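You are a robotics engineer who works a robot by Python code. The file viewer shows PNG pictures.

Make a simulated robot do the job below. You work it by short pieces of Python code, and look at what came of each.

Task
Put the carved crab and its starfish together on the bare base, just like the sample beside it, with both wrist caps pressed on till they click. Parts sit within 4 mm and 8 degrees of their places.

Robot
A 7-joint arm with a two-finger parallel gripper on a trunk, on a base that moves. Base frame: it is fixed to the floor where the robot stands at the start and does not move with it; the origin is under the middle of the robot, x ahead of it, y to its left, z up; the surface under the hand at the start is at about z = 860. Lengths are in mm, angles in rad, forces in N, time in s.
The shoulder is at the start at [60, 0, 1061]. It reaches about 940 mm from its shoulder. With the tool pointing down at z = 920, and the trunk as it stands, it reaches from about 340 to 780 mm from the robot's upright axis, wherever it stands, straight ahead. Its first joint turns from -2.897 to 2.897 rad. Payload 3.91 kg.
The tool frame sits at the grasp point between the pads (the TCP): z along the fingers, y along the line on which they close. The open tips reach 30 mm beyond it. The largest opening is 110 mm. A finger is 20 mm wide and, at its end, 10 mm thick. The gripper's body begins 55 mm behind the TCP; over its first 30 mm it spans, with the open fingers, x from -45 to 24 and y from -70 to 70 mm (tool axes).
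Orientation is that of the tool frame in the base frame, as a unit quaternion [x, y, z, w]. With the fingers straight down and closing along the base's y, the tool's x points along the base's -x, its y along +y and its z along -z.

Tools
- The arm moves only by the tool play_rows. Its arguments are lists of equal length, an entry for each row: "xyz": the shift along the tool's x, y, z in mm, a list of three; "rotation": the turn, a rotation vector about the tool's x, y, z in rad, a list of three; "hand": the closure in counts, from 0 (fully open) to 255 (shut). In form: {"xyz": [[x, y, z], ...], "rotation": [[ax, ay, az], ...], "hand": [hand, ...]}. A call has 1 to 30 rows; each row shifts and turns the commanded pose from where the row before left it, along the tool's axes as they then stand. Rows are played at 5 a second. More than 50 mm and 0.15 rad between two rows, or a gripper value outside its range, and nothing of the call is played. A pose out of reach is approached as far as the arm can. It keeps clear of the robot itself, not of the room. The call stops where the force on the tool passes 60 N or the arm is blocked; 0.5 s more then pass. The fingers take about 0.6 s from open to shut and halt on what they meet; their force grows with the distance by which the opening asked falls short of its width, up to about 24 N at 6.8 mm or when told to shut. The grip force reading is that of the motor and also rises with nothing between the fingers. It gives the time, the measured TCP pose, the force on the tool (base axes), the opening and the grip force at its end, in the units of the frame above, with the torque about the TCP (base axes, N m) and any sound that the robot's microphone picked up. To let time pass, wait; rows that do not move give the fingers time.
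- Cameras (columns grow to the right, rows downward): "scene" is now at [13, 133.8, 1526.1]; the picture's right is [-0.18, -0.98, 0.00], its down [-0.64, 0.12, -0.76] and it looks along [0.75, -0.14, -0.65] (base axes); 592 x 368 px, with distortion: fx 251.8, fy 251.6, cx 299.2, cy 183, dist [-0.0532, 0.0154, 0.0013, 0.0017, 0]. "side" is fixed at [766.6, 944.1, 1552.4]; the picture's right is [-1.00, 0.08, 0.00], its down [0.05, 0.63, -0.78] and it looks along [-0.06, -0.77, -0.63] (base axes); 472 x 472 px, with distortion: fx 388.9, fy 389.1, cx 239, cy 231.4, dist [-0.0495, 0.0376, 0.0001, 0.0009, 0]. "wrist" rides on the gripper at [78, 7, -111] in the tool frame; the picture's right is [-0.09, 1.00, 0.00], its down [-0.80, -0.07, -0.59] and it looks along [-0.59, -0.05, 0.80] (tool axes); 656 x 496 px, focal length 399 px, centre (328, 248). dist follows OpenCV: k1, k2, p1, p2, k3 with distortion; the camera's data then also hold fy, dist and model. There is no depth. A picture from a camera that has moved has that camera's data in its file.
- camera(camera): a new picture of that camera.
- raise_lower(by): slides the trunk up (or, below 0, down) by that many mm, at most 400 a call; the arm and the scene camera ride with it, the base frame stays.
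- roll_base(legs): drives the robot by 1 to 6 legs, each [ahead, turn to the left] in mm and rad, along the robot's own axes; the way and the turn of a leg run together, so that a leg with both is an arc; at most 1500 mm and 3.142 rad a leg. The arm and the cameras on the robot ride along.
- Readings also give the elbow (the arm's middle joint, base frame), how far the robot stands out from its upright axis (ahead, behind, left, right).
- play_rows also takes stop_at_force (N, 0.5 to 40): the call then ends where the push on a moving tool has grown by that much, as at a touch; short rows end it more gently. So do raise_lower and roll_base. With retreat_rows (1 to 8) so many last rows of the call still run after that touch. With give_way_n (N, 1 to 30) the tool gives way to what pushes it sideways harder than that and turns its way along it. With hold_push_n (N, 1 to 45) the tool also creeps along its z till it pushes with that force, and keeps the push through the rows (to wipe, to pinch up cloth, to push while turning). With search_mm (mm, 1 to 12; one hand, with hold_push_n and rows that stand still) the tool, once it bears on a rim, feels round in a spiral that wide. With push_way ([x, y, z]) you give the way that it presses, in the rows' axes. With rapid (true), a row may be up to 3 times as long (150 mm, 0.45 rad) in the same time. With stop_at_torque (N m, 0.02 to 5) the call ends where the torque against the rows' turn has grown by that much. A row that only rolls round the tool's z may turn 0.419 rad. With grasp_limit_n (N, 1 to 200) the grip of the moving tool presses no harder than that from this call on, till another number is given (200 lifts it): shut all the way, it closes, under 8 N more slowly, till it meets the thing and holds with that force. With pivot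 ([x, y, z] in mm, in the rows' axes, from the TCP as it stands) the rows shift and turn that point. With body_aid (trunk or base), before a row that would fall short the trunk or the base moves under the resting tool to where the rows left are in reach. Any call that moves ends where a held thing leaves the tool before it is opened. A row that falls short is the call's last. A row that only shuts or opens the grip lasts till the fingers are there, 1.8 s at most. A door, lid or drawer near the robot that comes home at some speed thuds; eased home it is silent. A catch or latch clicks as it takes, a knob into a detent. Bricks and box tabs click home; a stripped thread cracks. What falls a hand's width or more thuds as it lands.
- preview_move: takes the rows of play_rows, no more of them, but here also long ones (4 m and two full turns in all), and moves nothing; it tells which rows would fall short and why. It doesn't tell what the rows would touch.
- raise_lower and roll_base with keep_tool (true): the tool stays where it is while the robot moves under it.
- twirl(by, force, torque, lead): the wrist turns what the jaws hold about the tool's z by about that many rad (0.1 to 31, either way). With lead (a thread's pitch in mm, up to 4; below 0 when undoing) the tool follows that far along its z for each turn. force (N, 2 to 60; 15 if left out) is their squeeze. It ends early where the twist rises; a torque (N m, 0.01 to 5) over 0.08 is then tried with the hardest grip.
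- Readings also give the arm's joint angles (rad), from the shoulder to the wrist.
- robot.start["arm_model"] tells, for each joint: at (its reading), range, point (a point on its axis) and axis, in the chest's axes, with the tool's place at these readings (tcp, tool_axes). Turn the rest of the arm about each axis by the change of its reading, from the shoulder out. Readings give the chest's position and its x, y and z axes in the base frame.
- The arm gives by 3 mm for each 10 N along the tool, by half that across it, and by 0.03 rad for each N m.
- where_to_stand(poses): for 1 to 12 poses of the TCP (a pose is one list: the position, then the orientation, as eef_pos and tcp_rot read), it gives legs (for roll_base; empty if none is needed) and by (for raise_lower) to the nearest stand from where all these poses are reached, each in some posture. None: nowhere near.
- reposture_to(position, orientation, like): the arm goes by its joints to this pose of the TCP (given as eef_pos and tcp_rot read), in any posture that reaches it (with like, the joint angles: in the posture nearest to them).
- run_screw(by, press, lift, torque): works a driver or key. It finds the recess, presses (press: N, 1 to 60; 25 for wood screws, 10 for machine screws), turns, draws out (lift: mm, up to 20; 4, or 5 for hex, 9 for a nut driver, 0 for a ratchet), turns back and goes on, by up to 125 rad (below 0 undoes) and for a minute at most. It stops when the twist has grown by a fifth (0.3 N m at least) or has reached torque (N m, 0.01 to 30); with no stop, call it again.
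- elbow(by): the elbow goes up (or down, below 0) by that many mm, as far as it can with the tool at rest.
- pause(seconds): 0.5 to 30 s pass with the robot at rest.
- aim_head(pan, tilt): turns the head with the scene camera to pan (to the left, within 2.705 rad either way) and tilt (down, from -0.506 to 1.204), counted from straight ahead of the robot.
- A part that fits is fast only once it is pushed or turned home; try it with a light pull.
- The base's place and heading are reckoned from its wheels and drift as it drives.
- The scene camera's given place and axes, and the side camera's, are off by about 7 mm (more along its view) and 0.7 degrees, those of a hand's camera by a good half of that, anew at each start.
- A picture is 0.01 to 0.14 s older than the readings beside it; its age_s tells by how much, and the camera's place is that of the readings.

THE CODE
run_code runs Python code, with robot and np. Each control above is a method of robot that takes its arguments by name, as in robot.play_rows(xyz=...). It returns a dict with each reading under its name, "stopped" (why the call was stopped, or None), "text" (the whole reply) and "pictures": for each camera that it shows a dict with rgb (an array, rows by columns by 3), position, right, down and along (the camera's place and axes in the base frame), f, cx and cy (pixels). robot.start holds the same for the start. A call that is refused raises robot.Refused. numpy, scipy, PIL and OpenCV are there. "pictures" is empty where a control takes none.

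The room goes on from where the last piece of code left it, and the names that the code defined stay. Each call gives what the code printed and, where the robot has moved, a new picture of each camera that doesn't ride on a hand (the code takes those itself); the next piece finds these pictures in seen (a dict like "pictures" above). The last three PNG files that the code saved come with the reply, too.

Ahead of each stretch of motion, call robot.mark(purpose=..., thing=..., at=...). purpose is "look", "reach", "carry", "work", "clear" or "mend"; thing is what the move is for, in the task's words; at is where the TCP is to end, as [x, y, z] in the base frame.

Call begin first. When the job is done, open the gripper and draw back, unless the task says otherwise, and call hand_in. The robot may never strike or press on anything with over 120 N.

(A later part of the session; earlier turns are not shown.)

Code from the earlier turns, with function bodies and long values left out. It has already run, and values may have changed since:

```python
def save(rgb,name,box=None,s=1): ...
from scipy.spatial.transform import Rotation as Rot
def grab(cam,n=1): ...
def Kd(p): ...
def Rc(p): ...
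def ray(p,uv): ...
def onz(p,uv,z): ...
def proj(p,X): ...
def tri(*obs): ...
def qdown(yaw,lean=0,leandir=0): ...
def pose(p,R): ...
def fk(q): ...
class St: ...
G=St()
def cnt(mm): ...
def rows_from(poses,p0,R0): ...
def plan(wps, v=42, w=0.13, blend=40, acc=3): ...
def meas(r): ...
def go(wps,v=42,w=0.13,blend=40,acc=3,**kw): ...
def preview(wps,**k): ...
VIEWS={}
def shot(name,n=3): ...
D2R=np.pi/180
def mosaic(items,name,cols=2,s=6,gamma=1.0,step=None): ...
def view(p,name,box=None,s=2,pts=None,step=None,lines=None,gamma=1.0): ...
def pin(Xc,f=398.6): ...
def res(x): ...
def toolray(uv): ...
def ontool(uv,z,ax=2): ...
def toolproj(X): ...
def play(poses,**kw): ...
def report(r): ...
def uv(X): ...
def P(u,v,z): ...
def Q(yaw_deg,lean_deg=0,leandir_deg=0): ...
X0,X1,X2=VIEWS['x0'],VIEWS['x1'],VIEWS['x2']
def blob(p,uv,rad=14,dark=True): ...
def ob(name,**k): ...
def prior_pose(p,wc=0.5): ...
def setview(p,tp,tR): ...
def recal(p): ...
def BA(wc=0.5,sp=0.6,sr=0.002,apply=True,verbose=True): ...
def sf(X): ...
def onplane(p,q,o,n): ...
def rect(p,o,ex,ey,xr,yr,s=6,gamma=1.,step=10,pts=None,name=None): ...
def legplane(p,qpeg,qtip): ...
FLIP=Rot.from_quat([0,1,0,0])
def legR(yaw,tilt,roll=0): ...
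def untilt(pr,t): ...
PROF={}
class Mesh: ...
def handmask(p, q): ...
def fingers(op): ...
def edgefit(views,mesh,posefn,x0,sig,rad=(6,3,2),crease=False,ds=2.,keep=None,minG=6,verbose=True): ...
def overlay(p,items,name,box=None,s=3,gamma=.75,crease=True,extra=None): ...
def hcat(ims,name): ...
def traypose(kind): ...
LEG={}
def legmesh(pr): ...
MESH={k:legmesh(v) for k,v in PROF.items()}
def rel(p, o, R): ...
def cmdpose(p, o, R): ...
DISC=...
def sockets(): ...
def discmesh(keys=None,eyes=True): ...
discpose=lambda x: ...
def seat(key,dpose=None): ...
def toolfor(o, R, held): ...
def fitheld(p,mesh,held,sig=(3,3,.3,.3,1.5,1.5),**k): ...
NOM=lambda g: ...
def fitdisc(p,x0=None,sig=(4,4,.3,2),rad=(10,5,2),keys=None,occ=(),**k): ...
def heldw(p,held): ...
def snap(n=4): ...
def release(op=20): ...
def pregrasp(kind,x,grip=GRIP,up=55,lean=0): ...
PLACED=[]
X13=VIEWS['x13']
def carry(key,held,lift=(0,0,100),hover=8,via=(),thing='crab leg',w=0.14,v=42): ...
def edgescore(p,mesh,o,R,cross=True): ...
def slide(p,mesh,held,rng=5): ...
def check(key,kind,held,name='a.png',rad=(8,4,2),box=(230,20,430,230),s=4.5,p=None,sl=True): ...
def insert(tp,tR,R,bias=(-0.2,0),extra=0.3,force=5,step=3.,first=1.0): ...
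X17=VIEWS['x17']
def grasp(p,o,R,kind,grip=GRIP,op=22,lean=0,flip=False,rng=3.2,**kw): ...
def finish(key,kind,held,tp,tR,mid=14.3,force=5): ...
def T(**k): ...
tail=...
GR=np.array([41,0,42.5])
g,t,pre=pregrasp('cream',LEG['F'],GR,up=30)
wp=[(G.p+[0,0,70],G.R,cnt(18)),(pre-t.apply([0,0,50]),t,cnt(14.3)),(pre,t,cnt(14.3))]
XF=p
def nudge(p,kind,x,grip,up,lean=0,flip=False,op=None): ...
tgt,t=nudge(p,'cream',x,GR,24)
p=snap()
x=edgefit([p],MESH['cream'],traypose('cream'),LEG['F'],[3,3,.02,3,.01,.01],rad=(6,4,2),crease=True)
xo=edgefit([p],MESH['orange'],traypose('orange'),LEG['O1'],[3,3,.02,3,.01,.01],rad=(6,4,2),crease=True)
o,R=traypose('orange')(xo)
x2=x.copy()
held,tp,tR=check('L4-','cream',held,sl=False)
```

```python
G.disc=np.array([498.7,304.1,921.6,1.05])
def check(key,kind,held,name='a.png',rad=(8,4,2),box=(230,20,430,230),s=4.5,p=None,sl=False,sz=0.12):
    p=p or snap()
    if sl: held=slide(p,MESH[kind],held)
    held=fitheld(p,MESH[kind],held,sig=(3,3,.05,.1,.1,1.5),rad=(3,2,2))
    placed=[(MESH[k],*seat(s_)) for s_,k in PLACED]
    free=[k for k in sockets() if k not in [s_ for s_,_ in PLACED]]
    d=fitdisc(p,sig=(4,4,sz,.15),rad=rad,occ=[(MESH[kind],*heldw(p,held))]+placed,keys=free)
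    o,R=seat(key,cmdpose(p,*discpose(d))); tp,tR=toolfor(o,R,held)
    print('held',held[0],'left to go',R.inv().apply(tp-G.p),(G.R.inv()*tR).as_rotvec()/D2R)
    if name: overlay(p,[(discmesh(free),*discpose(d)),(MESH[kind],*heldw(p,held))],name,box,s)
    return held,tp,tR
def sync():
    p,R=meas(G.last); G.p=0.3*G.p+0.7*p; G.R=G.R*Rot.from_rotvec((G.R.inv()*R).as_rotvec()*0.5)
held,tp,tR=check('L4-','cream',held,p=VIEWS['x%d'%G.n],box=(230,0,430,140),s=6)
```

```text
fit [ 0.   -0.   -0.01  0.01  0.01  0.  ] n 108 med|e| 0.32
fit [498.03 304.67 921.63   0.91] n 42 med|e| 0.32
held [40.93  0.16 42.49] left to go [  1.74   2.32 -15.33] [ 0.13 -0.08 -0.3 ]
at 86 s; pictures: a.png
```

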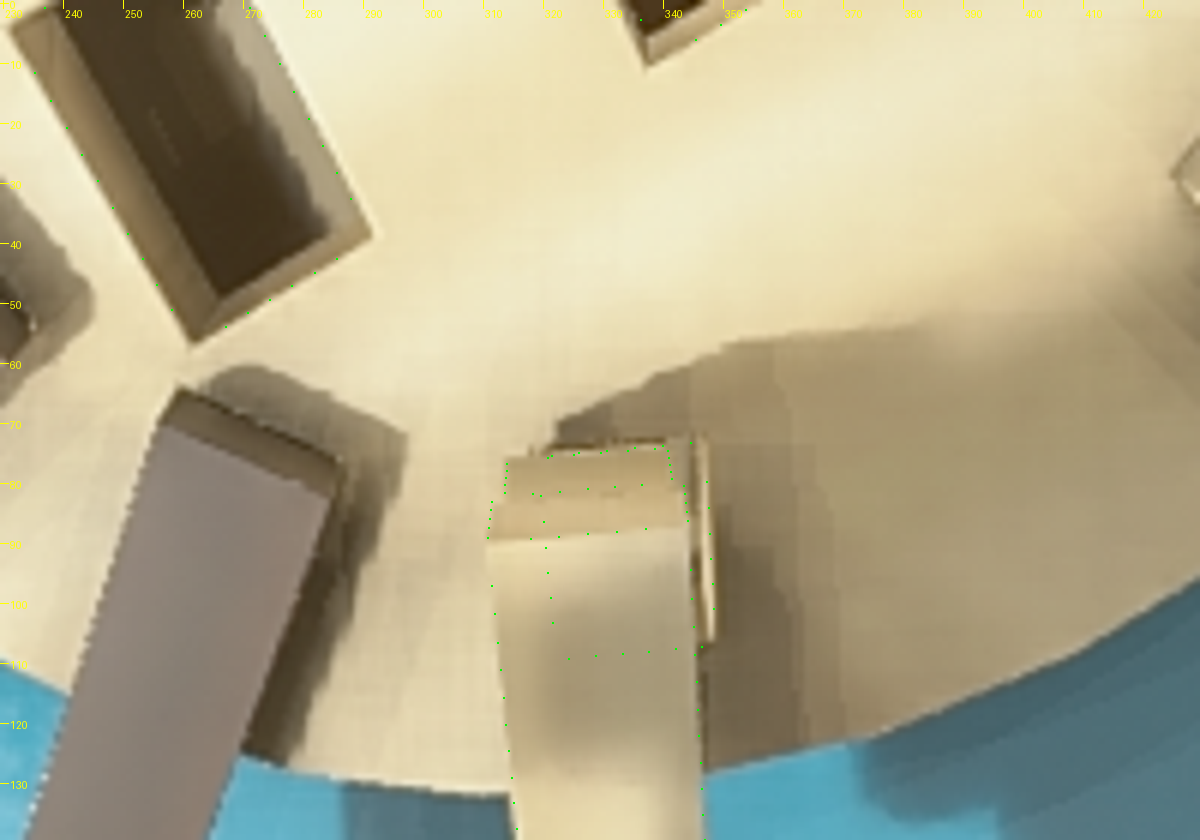

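```python
R=seat('L4-')[1]
play([(tp+R.apply([-0.7,-0.5,14.3]),tR,G.h)])
held,tp,tR=check('L4-','cream',held,name='b.png',box=(230,0,430,140),s=5,rad=(6,3,2))
lat=R.inv().apply(tp-G.p)[:2]; print(lat)
r=insert(tp,tR,R,bias=(-0.2-0.3*lat[0],-0.3*lat[1]),first=0.5,step=2.5)
held,tp,tR=check('L4-','cream',held,box=(230,0,430,140),s=5,rad=(6,3,2))
```

```text
t 86.0 pos [599.4 170.4 969.4] err [-2.89  0.01 -1.89] rot err [0.006, -0.003, -0.001] F [0.4, 0.6, -0.5] T [0.01, -0.01, -0.03] open 10.4 gf 23.8 q [0.1, 0.39, -0.4, 2.02, 0.22, 0.77, -0.24]
fit [-0.02 -0.02 -0.01  0.01 -0.   -0.03] n 111 med|e| 0.34
fit [498.25 304.39 921.64   0.91] n 38 med|e| 0.37
held [40.91  0.14 42.48] left to go [  1.08   0.42 -14.34] [ 0.21 -0.03 -0.23]
[1.1  0.33]
t 87.8 pos [601.7 169.  955. ] err [-1.2  -1.29 -1.64] rot err [0.004, 0.004, -0.009] F [-2.4, 0.5, 0.9] T [0.04, 0.16, 0.01] open 10.4 gf 23.8 q [0.1, 0.42, -0.39, 2.03, 0.23, 0.74, -0.24]
height left -0.3
fit [-0.01 -0.05 -0.01  0.   -0.01  0.  ] n 101 med|e| 0.29
fit [498.96 303.54 921.67   0.78] n 42 med|e| 0.38
held [40.91  0.09 42.47] left to go [ 0.03 -0.3  -0.23] [-0.32 -0.18 -0.24]
at 88 s; pictures: scene, side, b.png, a.png
```

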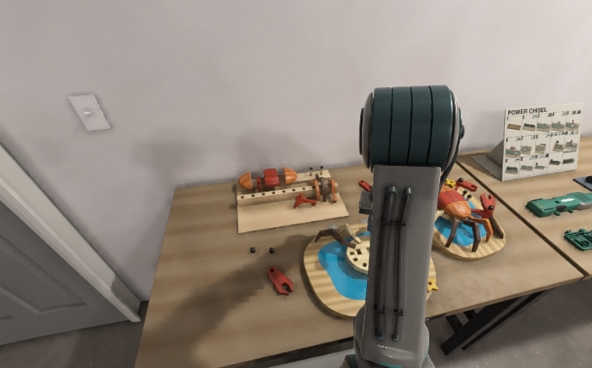

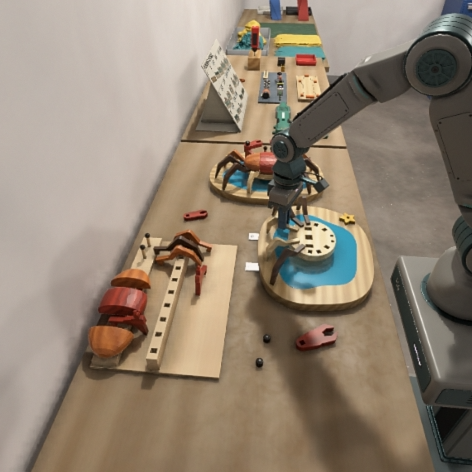

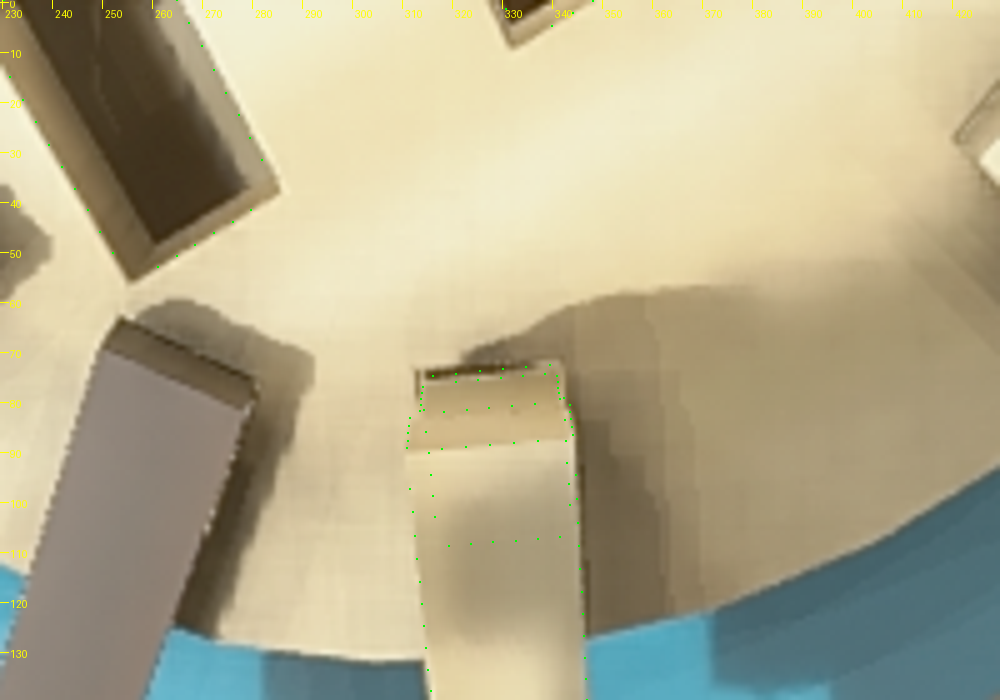

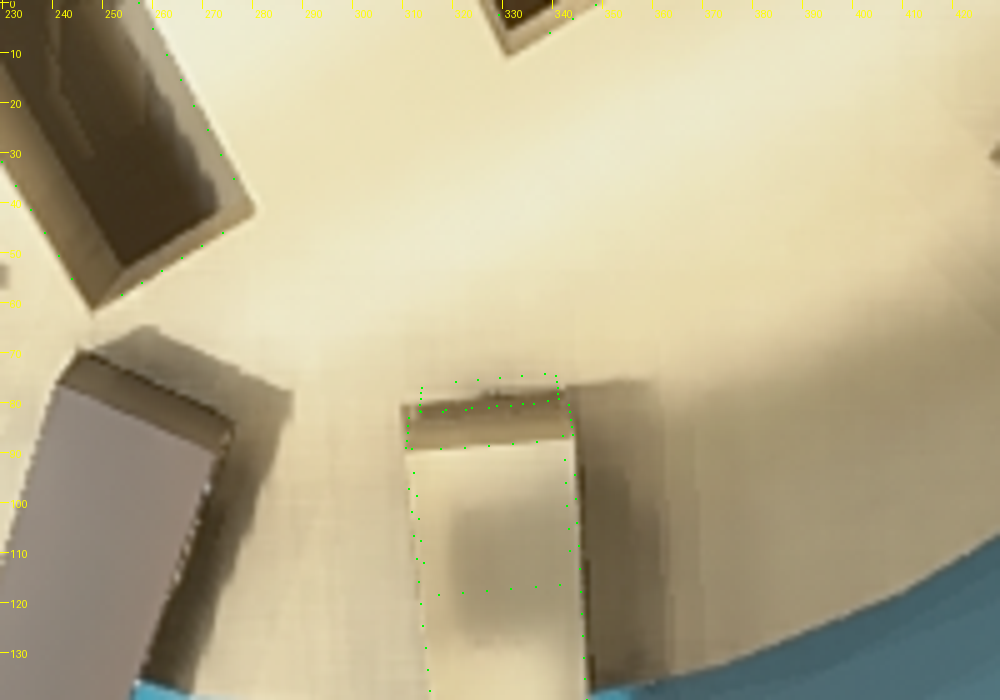

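```python
PLACED.append(('L4-','cream'))
LEG['D']=edgefit([X1,X2,X13,X17,XF],MESH['dark'],traypose('dark'),LEG['D'],[3,3,2,3,2,1],rad=(4,2),crease=True)
LEG['O1']=edgefit([X1,X2,X13,X17,XF],MESH['orange'],traypose('orange'),LEG['O1'],[3,3,2,3,2,1],rad=(4,2),crease=True)
LEG['O2']=edgefit([X1,X2,X13,XF],MESH['orange'],traypose('orange'),[748.5,326,870,-2,0,0],[3,3,2,3,2,1],rad=(8,4,2),crease=True)
def surf(mesh,ds=2.):
    pts=[]
    for A,B,_,_ in mesh.edges:
        n=max(2,int(np.linalg.norm(B-A)/ds)+1); pts.append(A+(B-A)*np.linspace(0,1,n)[:,None])
    return np.concatenate(pts)
def boxdist(X,lo,hi):
    d=np.maximum(np.array(lo)-X,X-np.array(hi)); return np.where((d>0).any(1),np.linalg.norm(np.maximum(d,0),axis=1),d.max(1))
def clearance(tp,tR,op,things):
    out={}
    for n,Wd in things.items():
        X=tR.inv().apply(Wd-tp); X2_=X.copy(); X2_[:,1]=np.abs(X[:,1]); a=op/2+0.15
        f=min(boxdist(X2_,(-10,a,0),(10,a+10.8,30)).min(),boxdist(X2_,(-10,a,-55),(10,a+14.8,1.5)).min())
        b=min(boxdist(X,(-45,-70,-130),(24,70,-55)).min(),boxdist(X,(55,-20,-155),(118,32,-95)).min())
        out[n]=(round(float(f),1),round(float(b),1))
    return out
def wpts(kind,o,R): return R.apply(surf(MESH[kind]))+o
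GR=np.array([46,0,42.])
g,t,pre=pregrasp('dark',LEG['D'],GR,up=45,lean=30)
things={'O1':wpts('orange',*traypose('orange')(LEG['O1'])),'O2':wpts('orange',*traypose('orange')(LEG['O2'])),'wall':np.array([P(942,v,z) for v in range(250,480,10) for z in range(860,1200,10)])}
print(uv(g),clearance(g,t,20,things))
mid=Q(-100,12,0)
wp=[(G.p+[0,0,75],G.R,cnt(18)),(P(690,320,1040),mid,cnt(20)),(pre-t.apply([0,0,50]),t,cnt(20)),(pre,t,cnt(20))]
preview(wp+[(g,t,cnt(20))])
overlay(XF,[(MESH['orange'],*traypose('orange')(LEG['O2']))],'a.png',(60,0,300,330),3)
```

```text
fit [ 887.92  363.27  884.38 -179.3    -6.84    0.22] n 862 med|e| 0.34
fit [ 873.08  387.3   871.27 -178.79    1.2     0.36] n 734 med|e| 0.37
fit [749.81 325.72 870.33  -3.54   2.37  -0.97] n 473 med|e| 0.32
[846.29 362.94 930.72] {'O1': (2.5, 40.9), 'O2': (13.8, 35.3), 'wall': (74.1, 27.4)}
28 every row is in reach
at 88 s; pictures: scene, side, a.png
```

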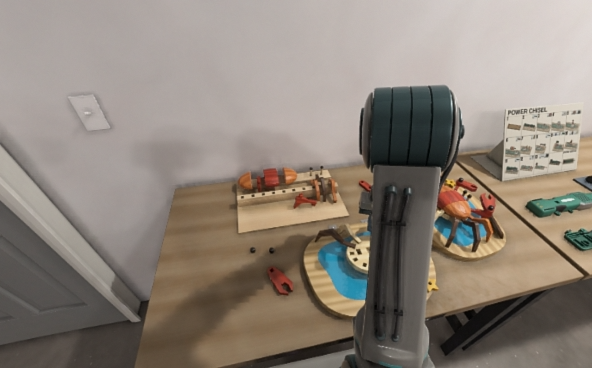

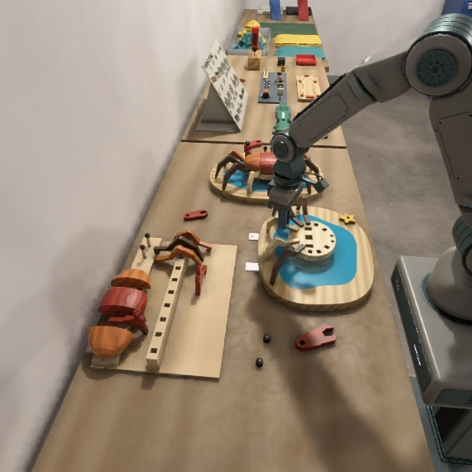

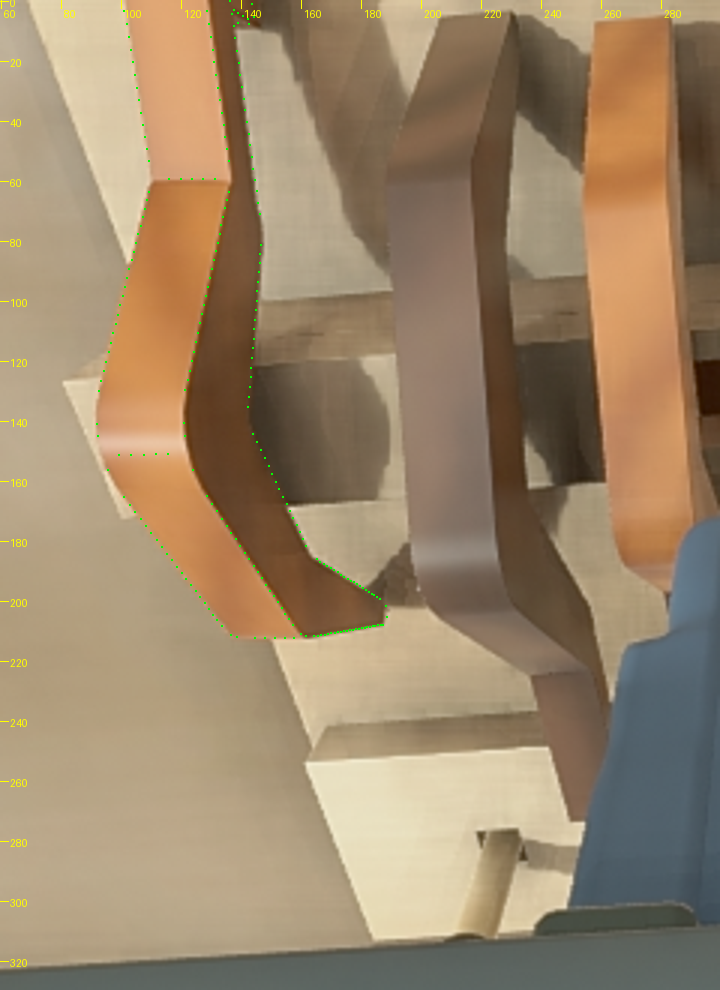

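```python
robot.mark(purpose='clear',thing='crab leg (cream)',at=(G.p+[0,0,70]).tolist())
release(18); sync()
robot.mark(purpose='reach',thing='crab leg (dark)',at=g.tolist())
wp=[(G.p+[0,0,75],G.R,cnt(18)),(P(690,320,1040),mid,cnt(20)),(pre-t.apply([0,0,50]),t,cnt(20)),(pre,t,cnt(20))]
go(wp,blend=45,w=0.145)
p=snap(); XD=p
LEG['D']=edgefit([X1,X13,X17,XF,p],MESH['dark'],traypose('dark'),LEG['D'],[3,3,1,3,.3,.3],rad=(6,4,2),crease=True)
x=edgefit([p],MESH['dark'],traypose('dark'),LEG['D'],[3,3,.02,3,.01,.01],rad=(6,4,2),crease=True)
overlay(p,[(MESH['dark'],*traypose('dark')(x)),(MESH['orange'],*traypose('orange')(LEG['O1'])),(MESH['orange'],*traypose('orange')(LEG['O2']))],'a.png',(0,0,656,330),2)
```

```text
t 88.4 pos [602.2 169.1 954.6] err [-0.7  -1.19 -2.04] rot err [0.002, 0.0, -0.0] F [0.3, 0.5, 0.0] T [0.01, 0.01, -0.01] open 18.2 gf 0.1 q [0.1, 0.42, -0.39, 2.03, 0.23, 0.73, -0.24]
   > mean force: [-1.14, -0.08, 0.59]
t 93.9 pos [877.6 218.7 971.9] err [0.62 0.22 0.19] rot err [-0.001, -0.002, -0.002] F [-0.3, 0.1, -0.4] T [-0.02, -0.03, 0.01] open 20.3 gf 0.0 q [-0.31, 0.84, -0.76, 1.47, 0.95, 0.75, 2.35]
fit [ 887.95  364.08  885.2  -178.92   -7.26    0.26] n 879 med|e| 0.43
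fit [ 888.18  364.46  885.2  -178.74   -7.26    0.26] n 121 med|e| 0.15
at 94 s; pictures: scene, side, a.png
```

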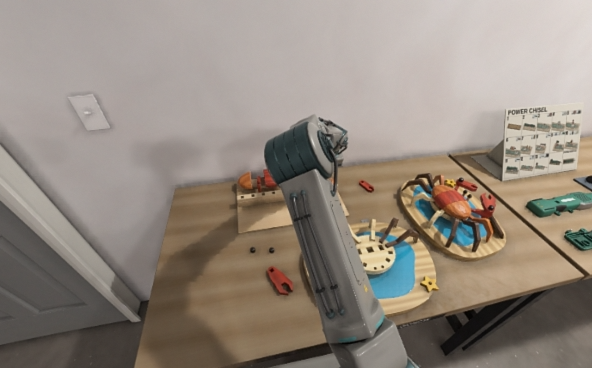

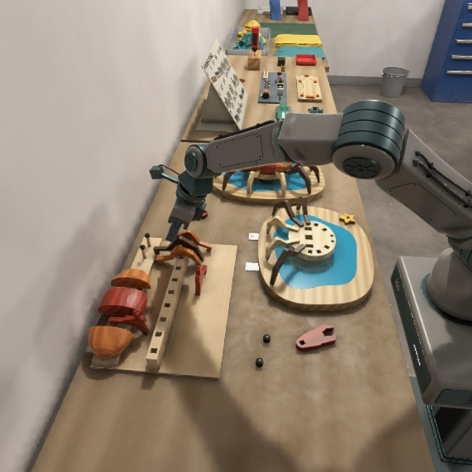

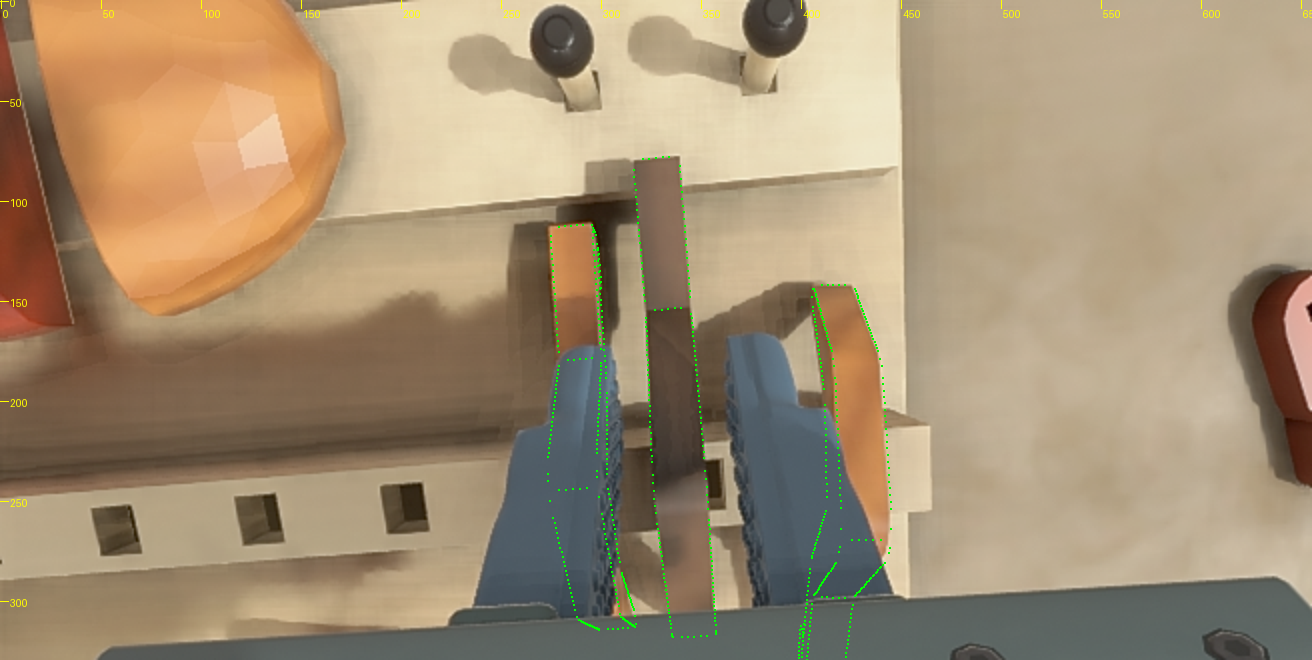

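```python
held=grasp(p,*traypose('dark')(x),'dark',grip=GR,op=17,lean=30,stop_at_force=3)
sync()
def hq(yaw,held,tilt=0): return legR(yaw,tilt)*held[1].inv()
via=[(P(745,375,1060),hq(-105,held),255),(P(625,395,1060),hq(-10,held),255)]
G.via=via
o,R=seat('L2+'); tp,tR=toolfor(o+[0,0,17.55],R,held)
wp=[(G.p+P(-15,0,105),G.R,255)]+via+[(tp+[0,0,75],tR,255),(tp,tR,255)]
preview(wp,blend=45,w=0.145); print(len(plan(wp,blend=45,w=0.145)))
```

```text
grasp step [ 0.54 -0.16 43.84]
t 96.2 pos [896.6 217.2 932.3] err [1.28 1.6  0.31] rot err [-0.003, 0.003, -0.002] F [-0.4, 0.0, 0.4] T [0.03, 0.0, 0.01] open 17.4 gf 0.1 q [-0.27, 0.92, -0.7, 1.41, 0.99, 0.71, 2.32]
t 96.8 pos [896.1 215.3 932.3] err [ 0.78 -0.3   0.31] rot err [-0.003, 0.005, -0.0] F [0.8, -0.1, 0.5] T [0.04, 0.05, -0.01] open 10.1 gf 24.0 q [-0.26, 0.92, -0.7, 1.41, 0.99, 0.71, 2.32]
   > mean force: [0.15, -0.01, 0.07]
slide 0.4 2.36 0.9
fit [-0.06  0.2  -0.   -0.01 -0.    0.04] n 51 med|e| 0.17
30 every row is in reach
38
at 97 s; pictures: scene, side, b.png
```

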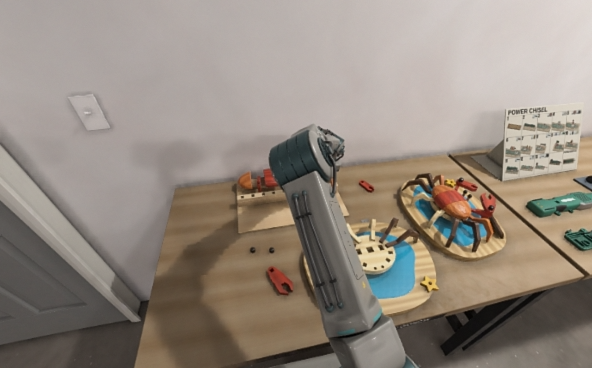

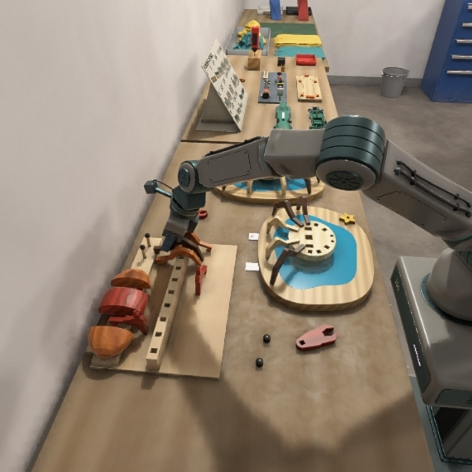

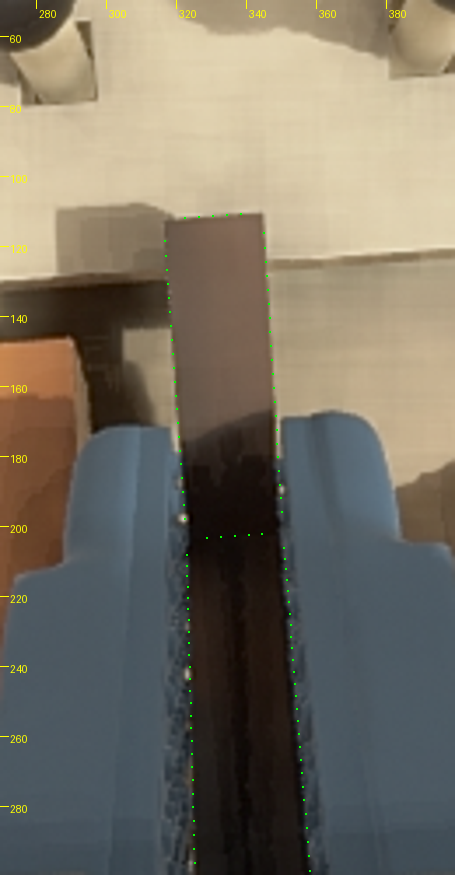

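```python
robot.mark(purpose='carry',thing='crab leg (dark)',at=toolfor(o,R,held)[0].tolist())
ps=plan(wp,blend=45,w=0.145)
play(ps[:30]); play(ps[30:])
held,tp,tR=check('L2+','dark',held,box=(200,0,470,230),s=4)
```

```text
t 103.2 pos [ 619.   299.4 1051.4] err [-0.6   2.25 -1.5 ] rot err [0.001, -0.003, 0.001] F [0.0, 0.0, -0.5] T [0.0, 0.01, -0.02] open 10.3 gf 24.4 q [-0.12, 0.36, -0.13, 1.84, -0.28, 1.37, -0.56]
t 105.3 pos [562.5 310.5 971.1] err [-1.48  1.96 -0.53] rot err [-0.0, -0.002, -0.001] F [-0.5, -0.3, -0.5] T [-0.03, 0.01, 0.01] open 10.3 gf 23.8 q [-0.18, 0.26, -0.04, 2.3, -0.66, 0.86, -0.76]
fit [-0.26 -0.04 -0.01  0.03  0.01  0.08] n 60 med|e| 0.32
fit [498.17 303.81 921.64   1.32] n 112 med|e| 0.37
held [18.17  0.16 59.17] left to go [ -2.54  -1.36 -16.08] [ 0.05  0.08 -0.46]
at 105 s; pictures: scene, side, a.png
```

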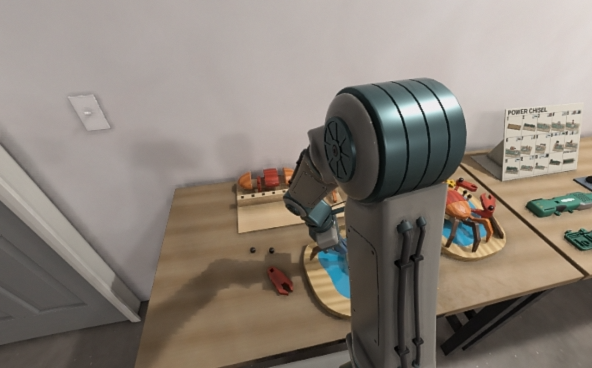

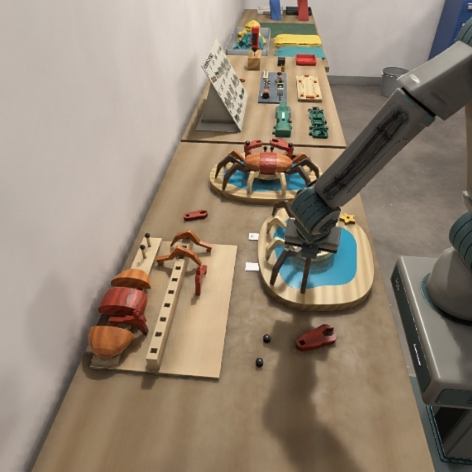

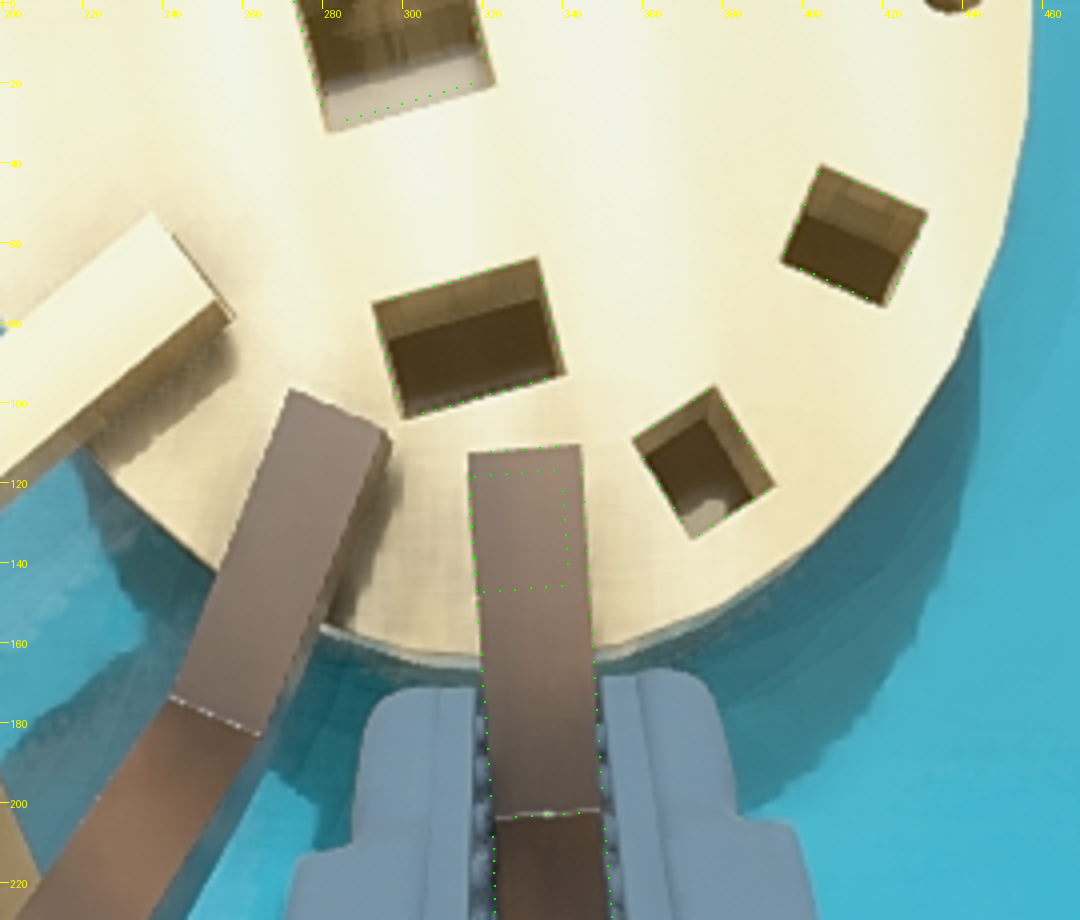

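```python
def sockets():
    S={'shC':(0,0,0,18.5,20.4)}
    for k,(a,b,t,l,w) in DISC.items(): S[k+'+']=(a,b,t,l,w); S[k+'-']=(a,-b,-t,l,w)
    return S
def finish(key,kind,held,tp,tR,mid=14.3,force=5,box=(230,20,430,200),bx=0.0):
    R=seat(key)[1]; lat=R.inv().apply(tp-G.p)[:2]
    if np.linalg.norm(lat)>0.9:
        play([(tp+R.apply([-0.15*lat[0],-0.15*lat[1],mid]),tR,G.h)])
        held,tp,tR=check(key,kind,held,name=None,rad=(6,3,2)); lat=R.inv().apply(tp-G.p)[:2]
    r=insert(tp,tR,R,bias=(bx-0.25*lat[0],-0.25*lat[1]),first=0.5,force=force,step=2.5)
    return check(key,kind,held,rad=(6,3,2),box=box,s=4)
held,tp,tR=finish('L2+','dark',held,tp,tR)
```

```text
t 106.0 pos [562.7 308.1 968.3] err [-1.66  1.98 -1.55] rot err [0.002, -0.006, -0.004] F [0.9, -0.5, 0.6] T [-0.01, 0.01, 0.0] open 10.3 gf 24.1 q [-0.18, 0.26, -0.05, 2.31, -0.67, 0.85, -0.77]
fit [ 0.01  0.01 -0.01  0.03  0.    0.19] n 60 med|e| 0.29
fit [498.19 303.29 921.58   1.15] n 127 med|e| 0.31
held [18.18  0.17 59.16] left to go [ -0.53  -0.52 -13.55] [-0.24  0.13 -0.19]
t 107.8 pos [564.1 306.5 956.4] err [-0.44  0.91  0.4 ] rot err [0.012, -0.006, -0.002] F [1.1, 1.7, 4.2] T [0.2, -0.09, 0.01] open 10.3 gf 24.0 q [-0.17, 0.3, -0.05, 2.31, -0.68, 0.82, -0.75]
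height left -0.3
fit [ 0.01  0.02 -0.01  0.03 -0.    0.13] n 68 med|e| 0.53
fit [498.81 302.99 921.71   1.28] n 117 med|e| 0.38
held [18.19  0.18 59.15] left to go [ 0.14  0.35 -1.44] [ 0.15  0.48 -0.13]
at 108 s; pictures: scene, side, a.png
```

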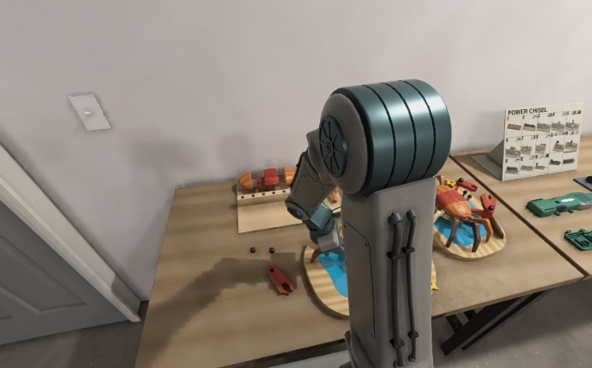

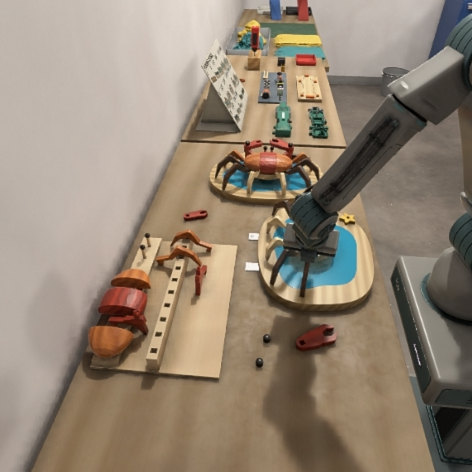

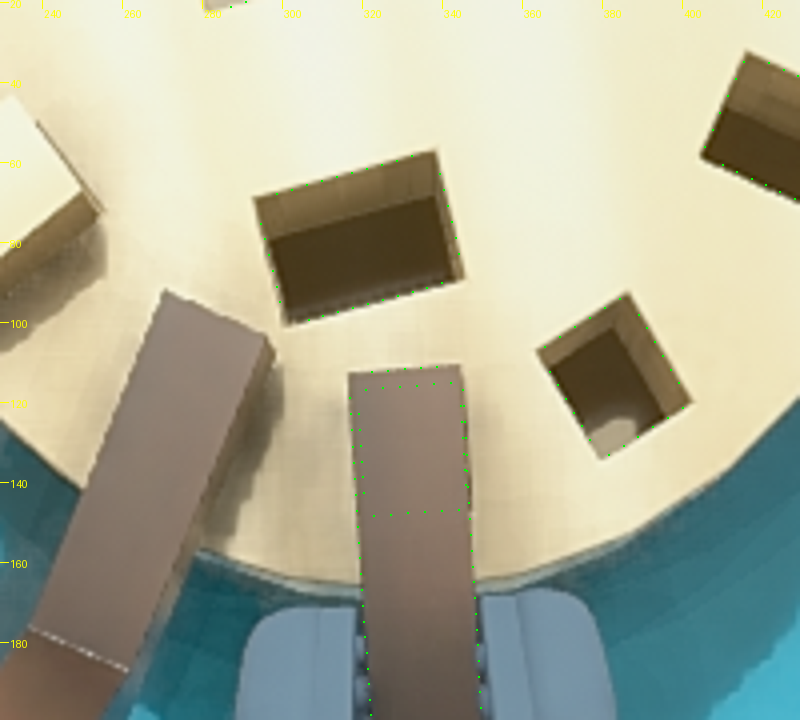

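```python
PLACED.append(('L2+','dark'))
def leave(thing,op=18):
    robot.mark(purpose='clear',thing=thing,at=(G.p+[0,0,70]).tolist()); release(op); sync()
leave('crab leg (dark)')
GR=np.array([34,0,35.])
g,t,pre=pregrasp('orange',LEG['O2'],GR,up=50)
robot.mark(purpose='reach',thing='crab leg (orange)',at=g.tolist())
up=G.p-G.R.apply([0,0,30])+[0,0,55]
wp=[(up,G.R,cnt(18)),(pre-t.apply([0,0,55]),t,cnt(22)),(pre,t,cnt(22))]
preview(wp+[(g,t,cnt(20))])
go(wp,blend=45,w=0.145)
p=snap()
LEG['O2']=edgefit([X1,X2,X13,XF,XD,p],MESH['orange'],traypose('orange'),LEG['O2'],[3,3,1,3,.3,.3],rad=(6,4,2),crease=True)
x=edgefit([p],MESH['orange'],traypose('orange'),LEG['O2'],[3,3,.02,3,.01,.01],rad=(6,4,2),crease=True)
overlay(p,[(MESH['orange'],*traypose('orange')(x)),(MESH['orange'],*traypose('orange')(LEG['O1']))],'a.png',(0,0,656,330),2)
XO=p; print(G.n)
```

```text
t 108.7 pos [564.  306.4 956.2] err [-0.54  0.81  0.2 ] rot err [0.01, -0.008, -0.005] F [0.1, 0.4, 0.4] T [0.02, 0.01, 0.0] open 18.4 gf 0.1 q [-0.17, 0.29, -0.05, 2.31, -0.68, 0.82, -0.75]
   > mean force: [-0.08, -0.05, 0.33]
20 every row is in reach
t 112.7 pos [801.5 194.7 959. ] err [-0.43  0.04 -2.53] rot err [-0.007, 0.002, -0.002] F [0.5, -0.6, 0.1] T [0.0, -0.02, 0.01] open 21.4 gf 0.1 q [0.13, 0.62, -0.13, 1.64, 0.18, 0.6, -0.29]
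fit [749.46 326.34 871.19  -3.64   2.    -0.7 ] n 662 med|e| 0.35
fit [749.55 326.55 871.19  -4.07   2.    -0.7 ] n 121 med|e| 0.16
41
at 113 s; pictures: scene, side, a.png
```

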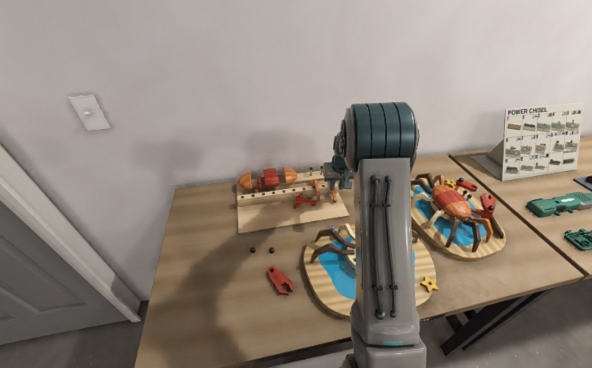

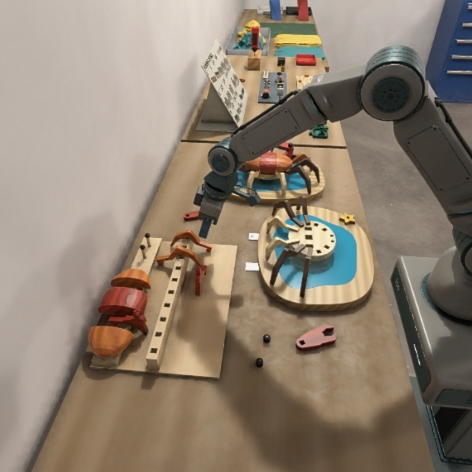

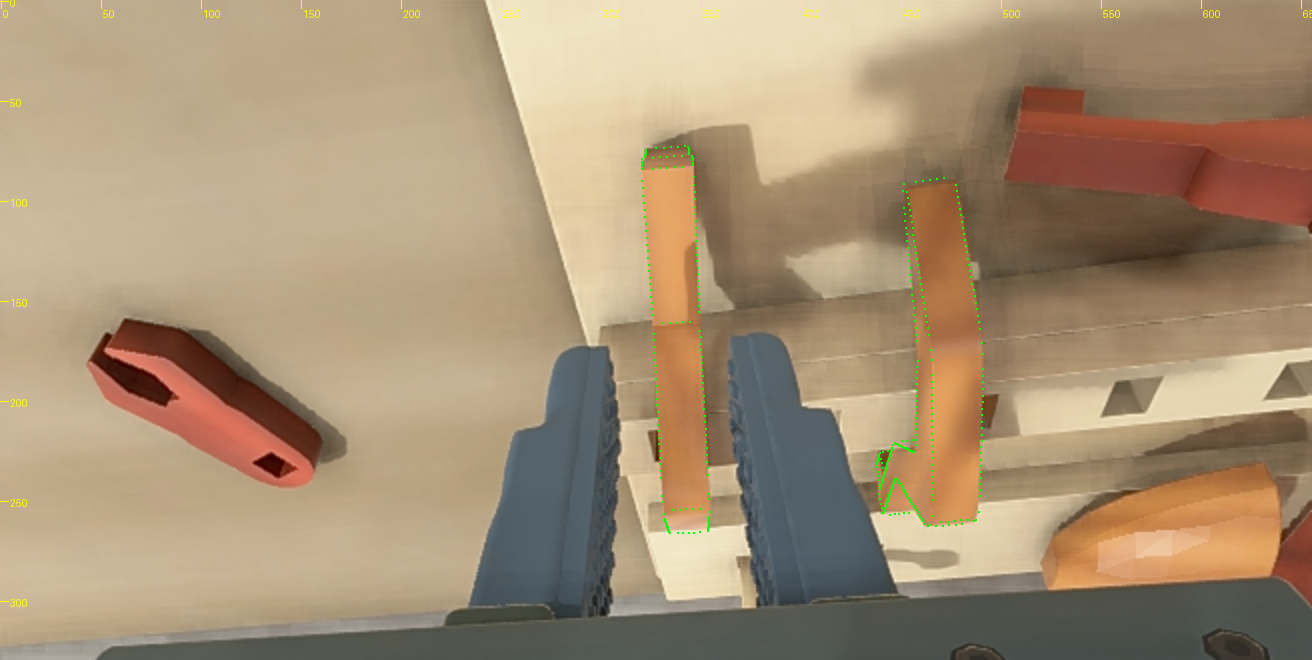

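```python
from scipy.spatial import cKDTree
def world_placed():
    return np.concatenate([wpts(k,*seat(s_)) for s_,k in PLACED]+EXTRA)
EXTRA=[]
def pathclear(ps,kind,held,others=None,skip=0):
    Wd=world_placed() if others is None else others; tr=cKDTree(Wd); S_=surf(MESH[kind],3.) if kind else None; out=[]
    for (p,R,h) in ps[skip:]:
        d1=tr.query(R.apply(held[1].apply(S_)+held[0])+p)[0].min() if kind else 99
        c=clearance(p,R,110*(1-h/255) if h<255 else 11,{'w':Wd})['w']; out.append((round(d1),round(c[0]),round(c[1])))
    return out
def carry(key,kind,held,lift=(0,0,130),hover=8,via=(),thing='crab leg',w=0.145,v=42,above=95):
    sync()
    o,R=seat(key); tp,tR=toolfor(o+[0,0,9.55+hover],R,held)
    wp=[(G.p+P(*lift),G.R,255)]+list(via)+[(tp+[0,0,above],tR,255),(tp,tR,255)]
    ps=plan(wp,blend=45,w=w,v=v); cl=pathclear(ps,kind,held); print('clear',cl[-9:],np.min(cl,0))
    pr=preview(wp,blend=45,w=w,v=v)
    if 'every row is in reach' not in pr['text'] or np.min(cl)<5: raise Exception('reach or clearance')
    robot.mark(purpose='carry',thing=thing,at=toolfor(o,R,held)[0].tolist())
    return play(ps)
held=grasp(p,*traypose('orange')(x),'orange',grip=GR,op=20)
carry('L1+','orange',held,lift=(-10,0,135),thing='crab leg (orange)')
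held,tp,tR=check('L1+','orange',held)
```

```text
grasp step [-1.9   1.38 47.36]
t 114.1 pos [815.5 189.5 915.8] err [-1.72 -2.21 -0.94] rot err [-0.001, -0.003, 0.003] F [1.1, -0.6, -0.8] T [0.0, -0.01, -0.05] open 20.6 gf 0.0 q [0.15, 0.72, -0.1, 1.6, 0.2, 0.54, -0.3]
t 114.7 pos [815.6 189.5 915.7] err [-1.62 -2.21 -1.04] rot err [-0.001, -0.003, 0.003] F [-0.3, -0.5, 1.1] T [-0.01, -0.02, -0.03] open 10.4 gf 24.2 q [0.15, 0.72, -0.1, 1.6, 0.2, 0.54, -0.3]
   > mean force: [-0.15, -0.36, 0.19]
slide -2.4 2.01 1.9
fit [ 0.92 -0.02  0.    0.   -0.01 -0.37] n 68 med|e| 0.22
clear [(53, 66, 147), (49, 69, 149), (41, 70, 151), (41, 74, 152), (51, 70, 150), (55, 56, 132), (40, 33, 96), (16, 20, 70), (9, 12, 56)] [ 9 12 56]
22 every row is in reach
t 119.6 pos [525.  307.2 963.3] err [-0.02  3.62 -1.3 ] rot err [-0.007, 0.006, -0.005] F [-0.8, -0.5, -0.8] T [-0.01, -0.01, 0.03] open 10.4 gf 23.8 q [0.35, 0.11, 0.16, 2.43, -0.04, 0.6, -2.03]
fit [-0.06  0.13 -0.   -0.01 -0.    0.09] n 72 med|e| 0.31
fit [498.36 304.29 921.61   1.66] n 68 med|e| 0.41
held [37.27  0.11 35.  ] left to go [ -3.82   1.51 -15.67] [ 0.38 -0.34 -1.06]
at 120 s; pictures: scene, side, b.png, a.png
```

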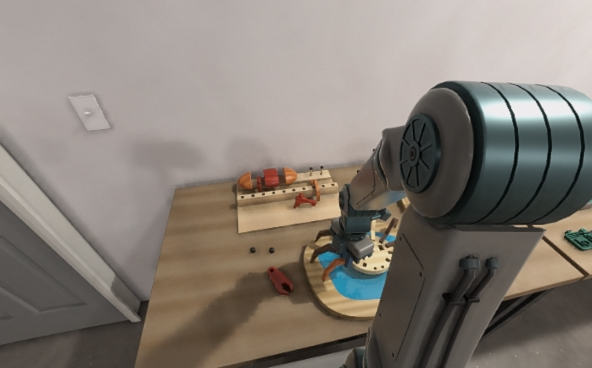

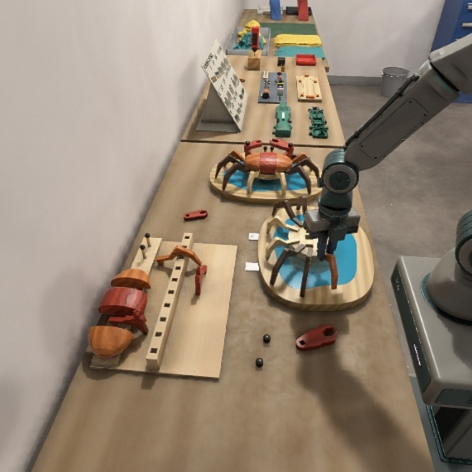

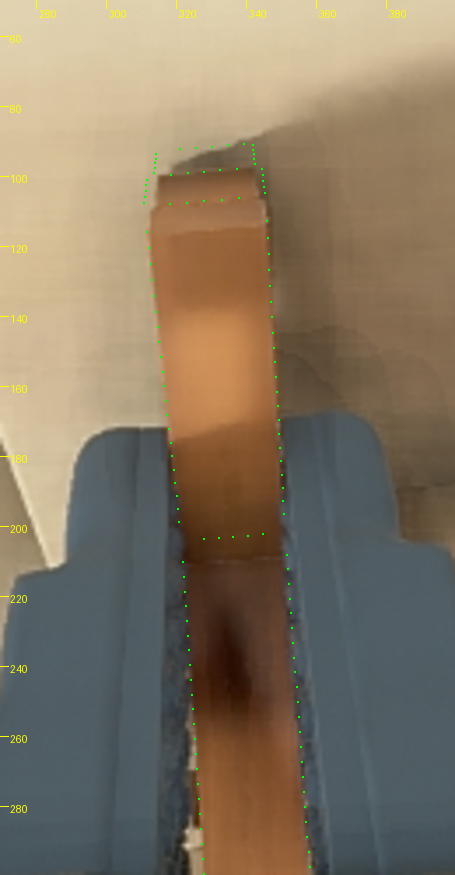

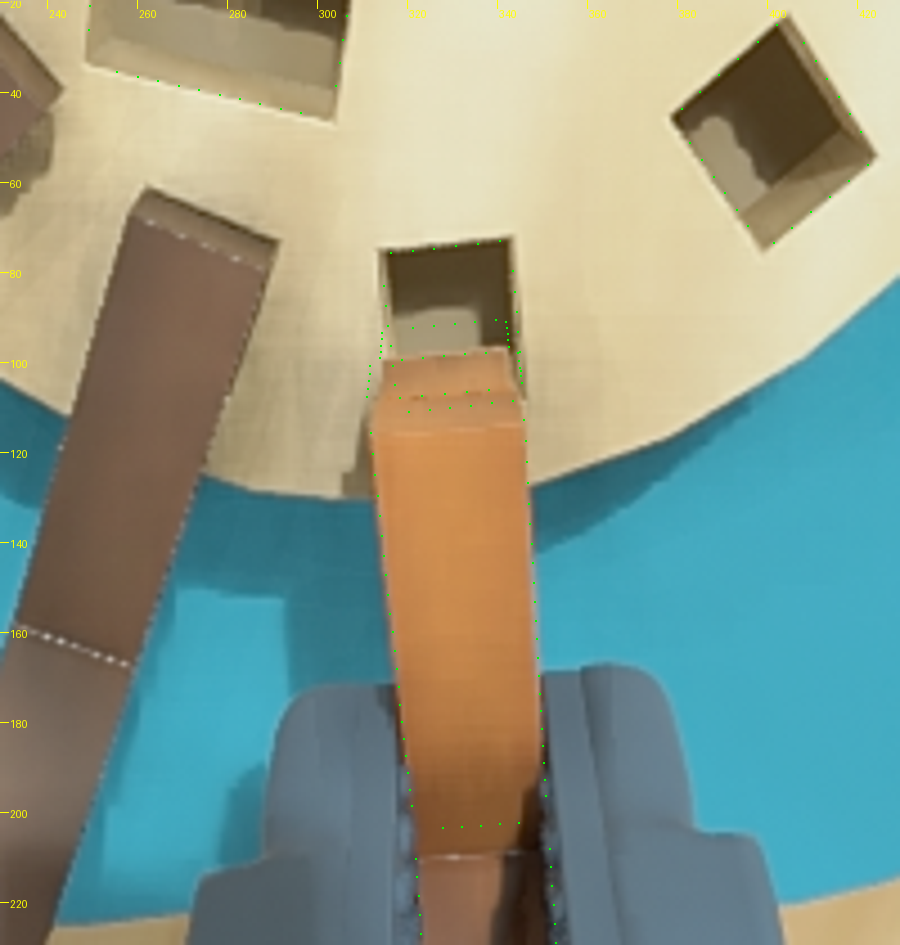

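```python
held=(np.array([34.7,0.1,35.]),held[1])
held,tp,tR=check('L1+','orange',held,p=VIEWS['x%d'%G.n],name='b.png')
held,tp,tR=finish('L1+','orange',held,tp,tR)
```

```text
fit [ 0.05 -0.03 -0.01 -0.    0.01  0.05] n 82 med|e| 0.3
fit [498.35 304.29 921.61   1.64] n 71 med|e| 0.46
held [34.75  0.07 34.99] left to go [ -6.34   1.56 -15.67] [ 0.38 -0.34 -1.1 ]
t 120.3 pos [524.1 301.4 961.8] err [-0.61  3.26 -1.38] rot err [-0.005, -0.001, -0.002] F [-0.5, 0.5, 0.2] T [-0.02, -0.03, 0.04] open 10.4 gf 24.4 q [0.37, 0.12, 0.15, 2.44, -0.02, 0.59, -2.1]
fit [-0.02  0.05 -0.    0.01  0.    0.06] n 84 med|e| 0.29
fit [498.43 303.29 921.54   1.3 ] n 77 med|e| 0.46
held [34.73  0.12 34.99] left to go [ -1.51  -0.14 -13.6 ] [-0.42  0.02  0.57]
t 122.1 pos [525.6 299.7 947.9] err [ 0.63  2.61 -1.37] rot err [-0.002, -0.004, -0.002] F [0.7, 0.9, 0.1] T [-0.01, 0.0, -0.02] open 10.4 gf 23.5 q [0.36, 0.15, 0.15, 2.44, -0.04, 0.55, -2.08]
height left -0.3
fit [ 0.2   0.07 -0.01  0.   -0.    0.12] n 81 med|e| 0.29
fit [498.74 303.49 921.64   1.5 ] n 70 med|e| 0.44
held [34.94  0.19 34.98] left to go [ 0.29  0.18 -0.79] [-0.19  0.14 -0.3 ]
at 122 s; pictures: scene, side, b.png, a.png
```

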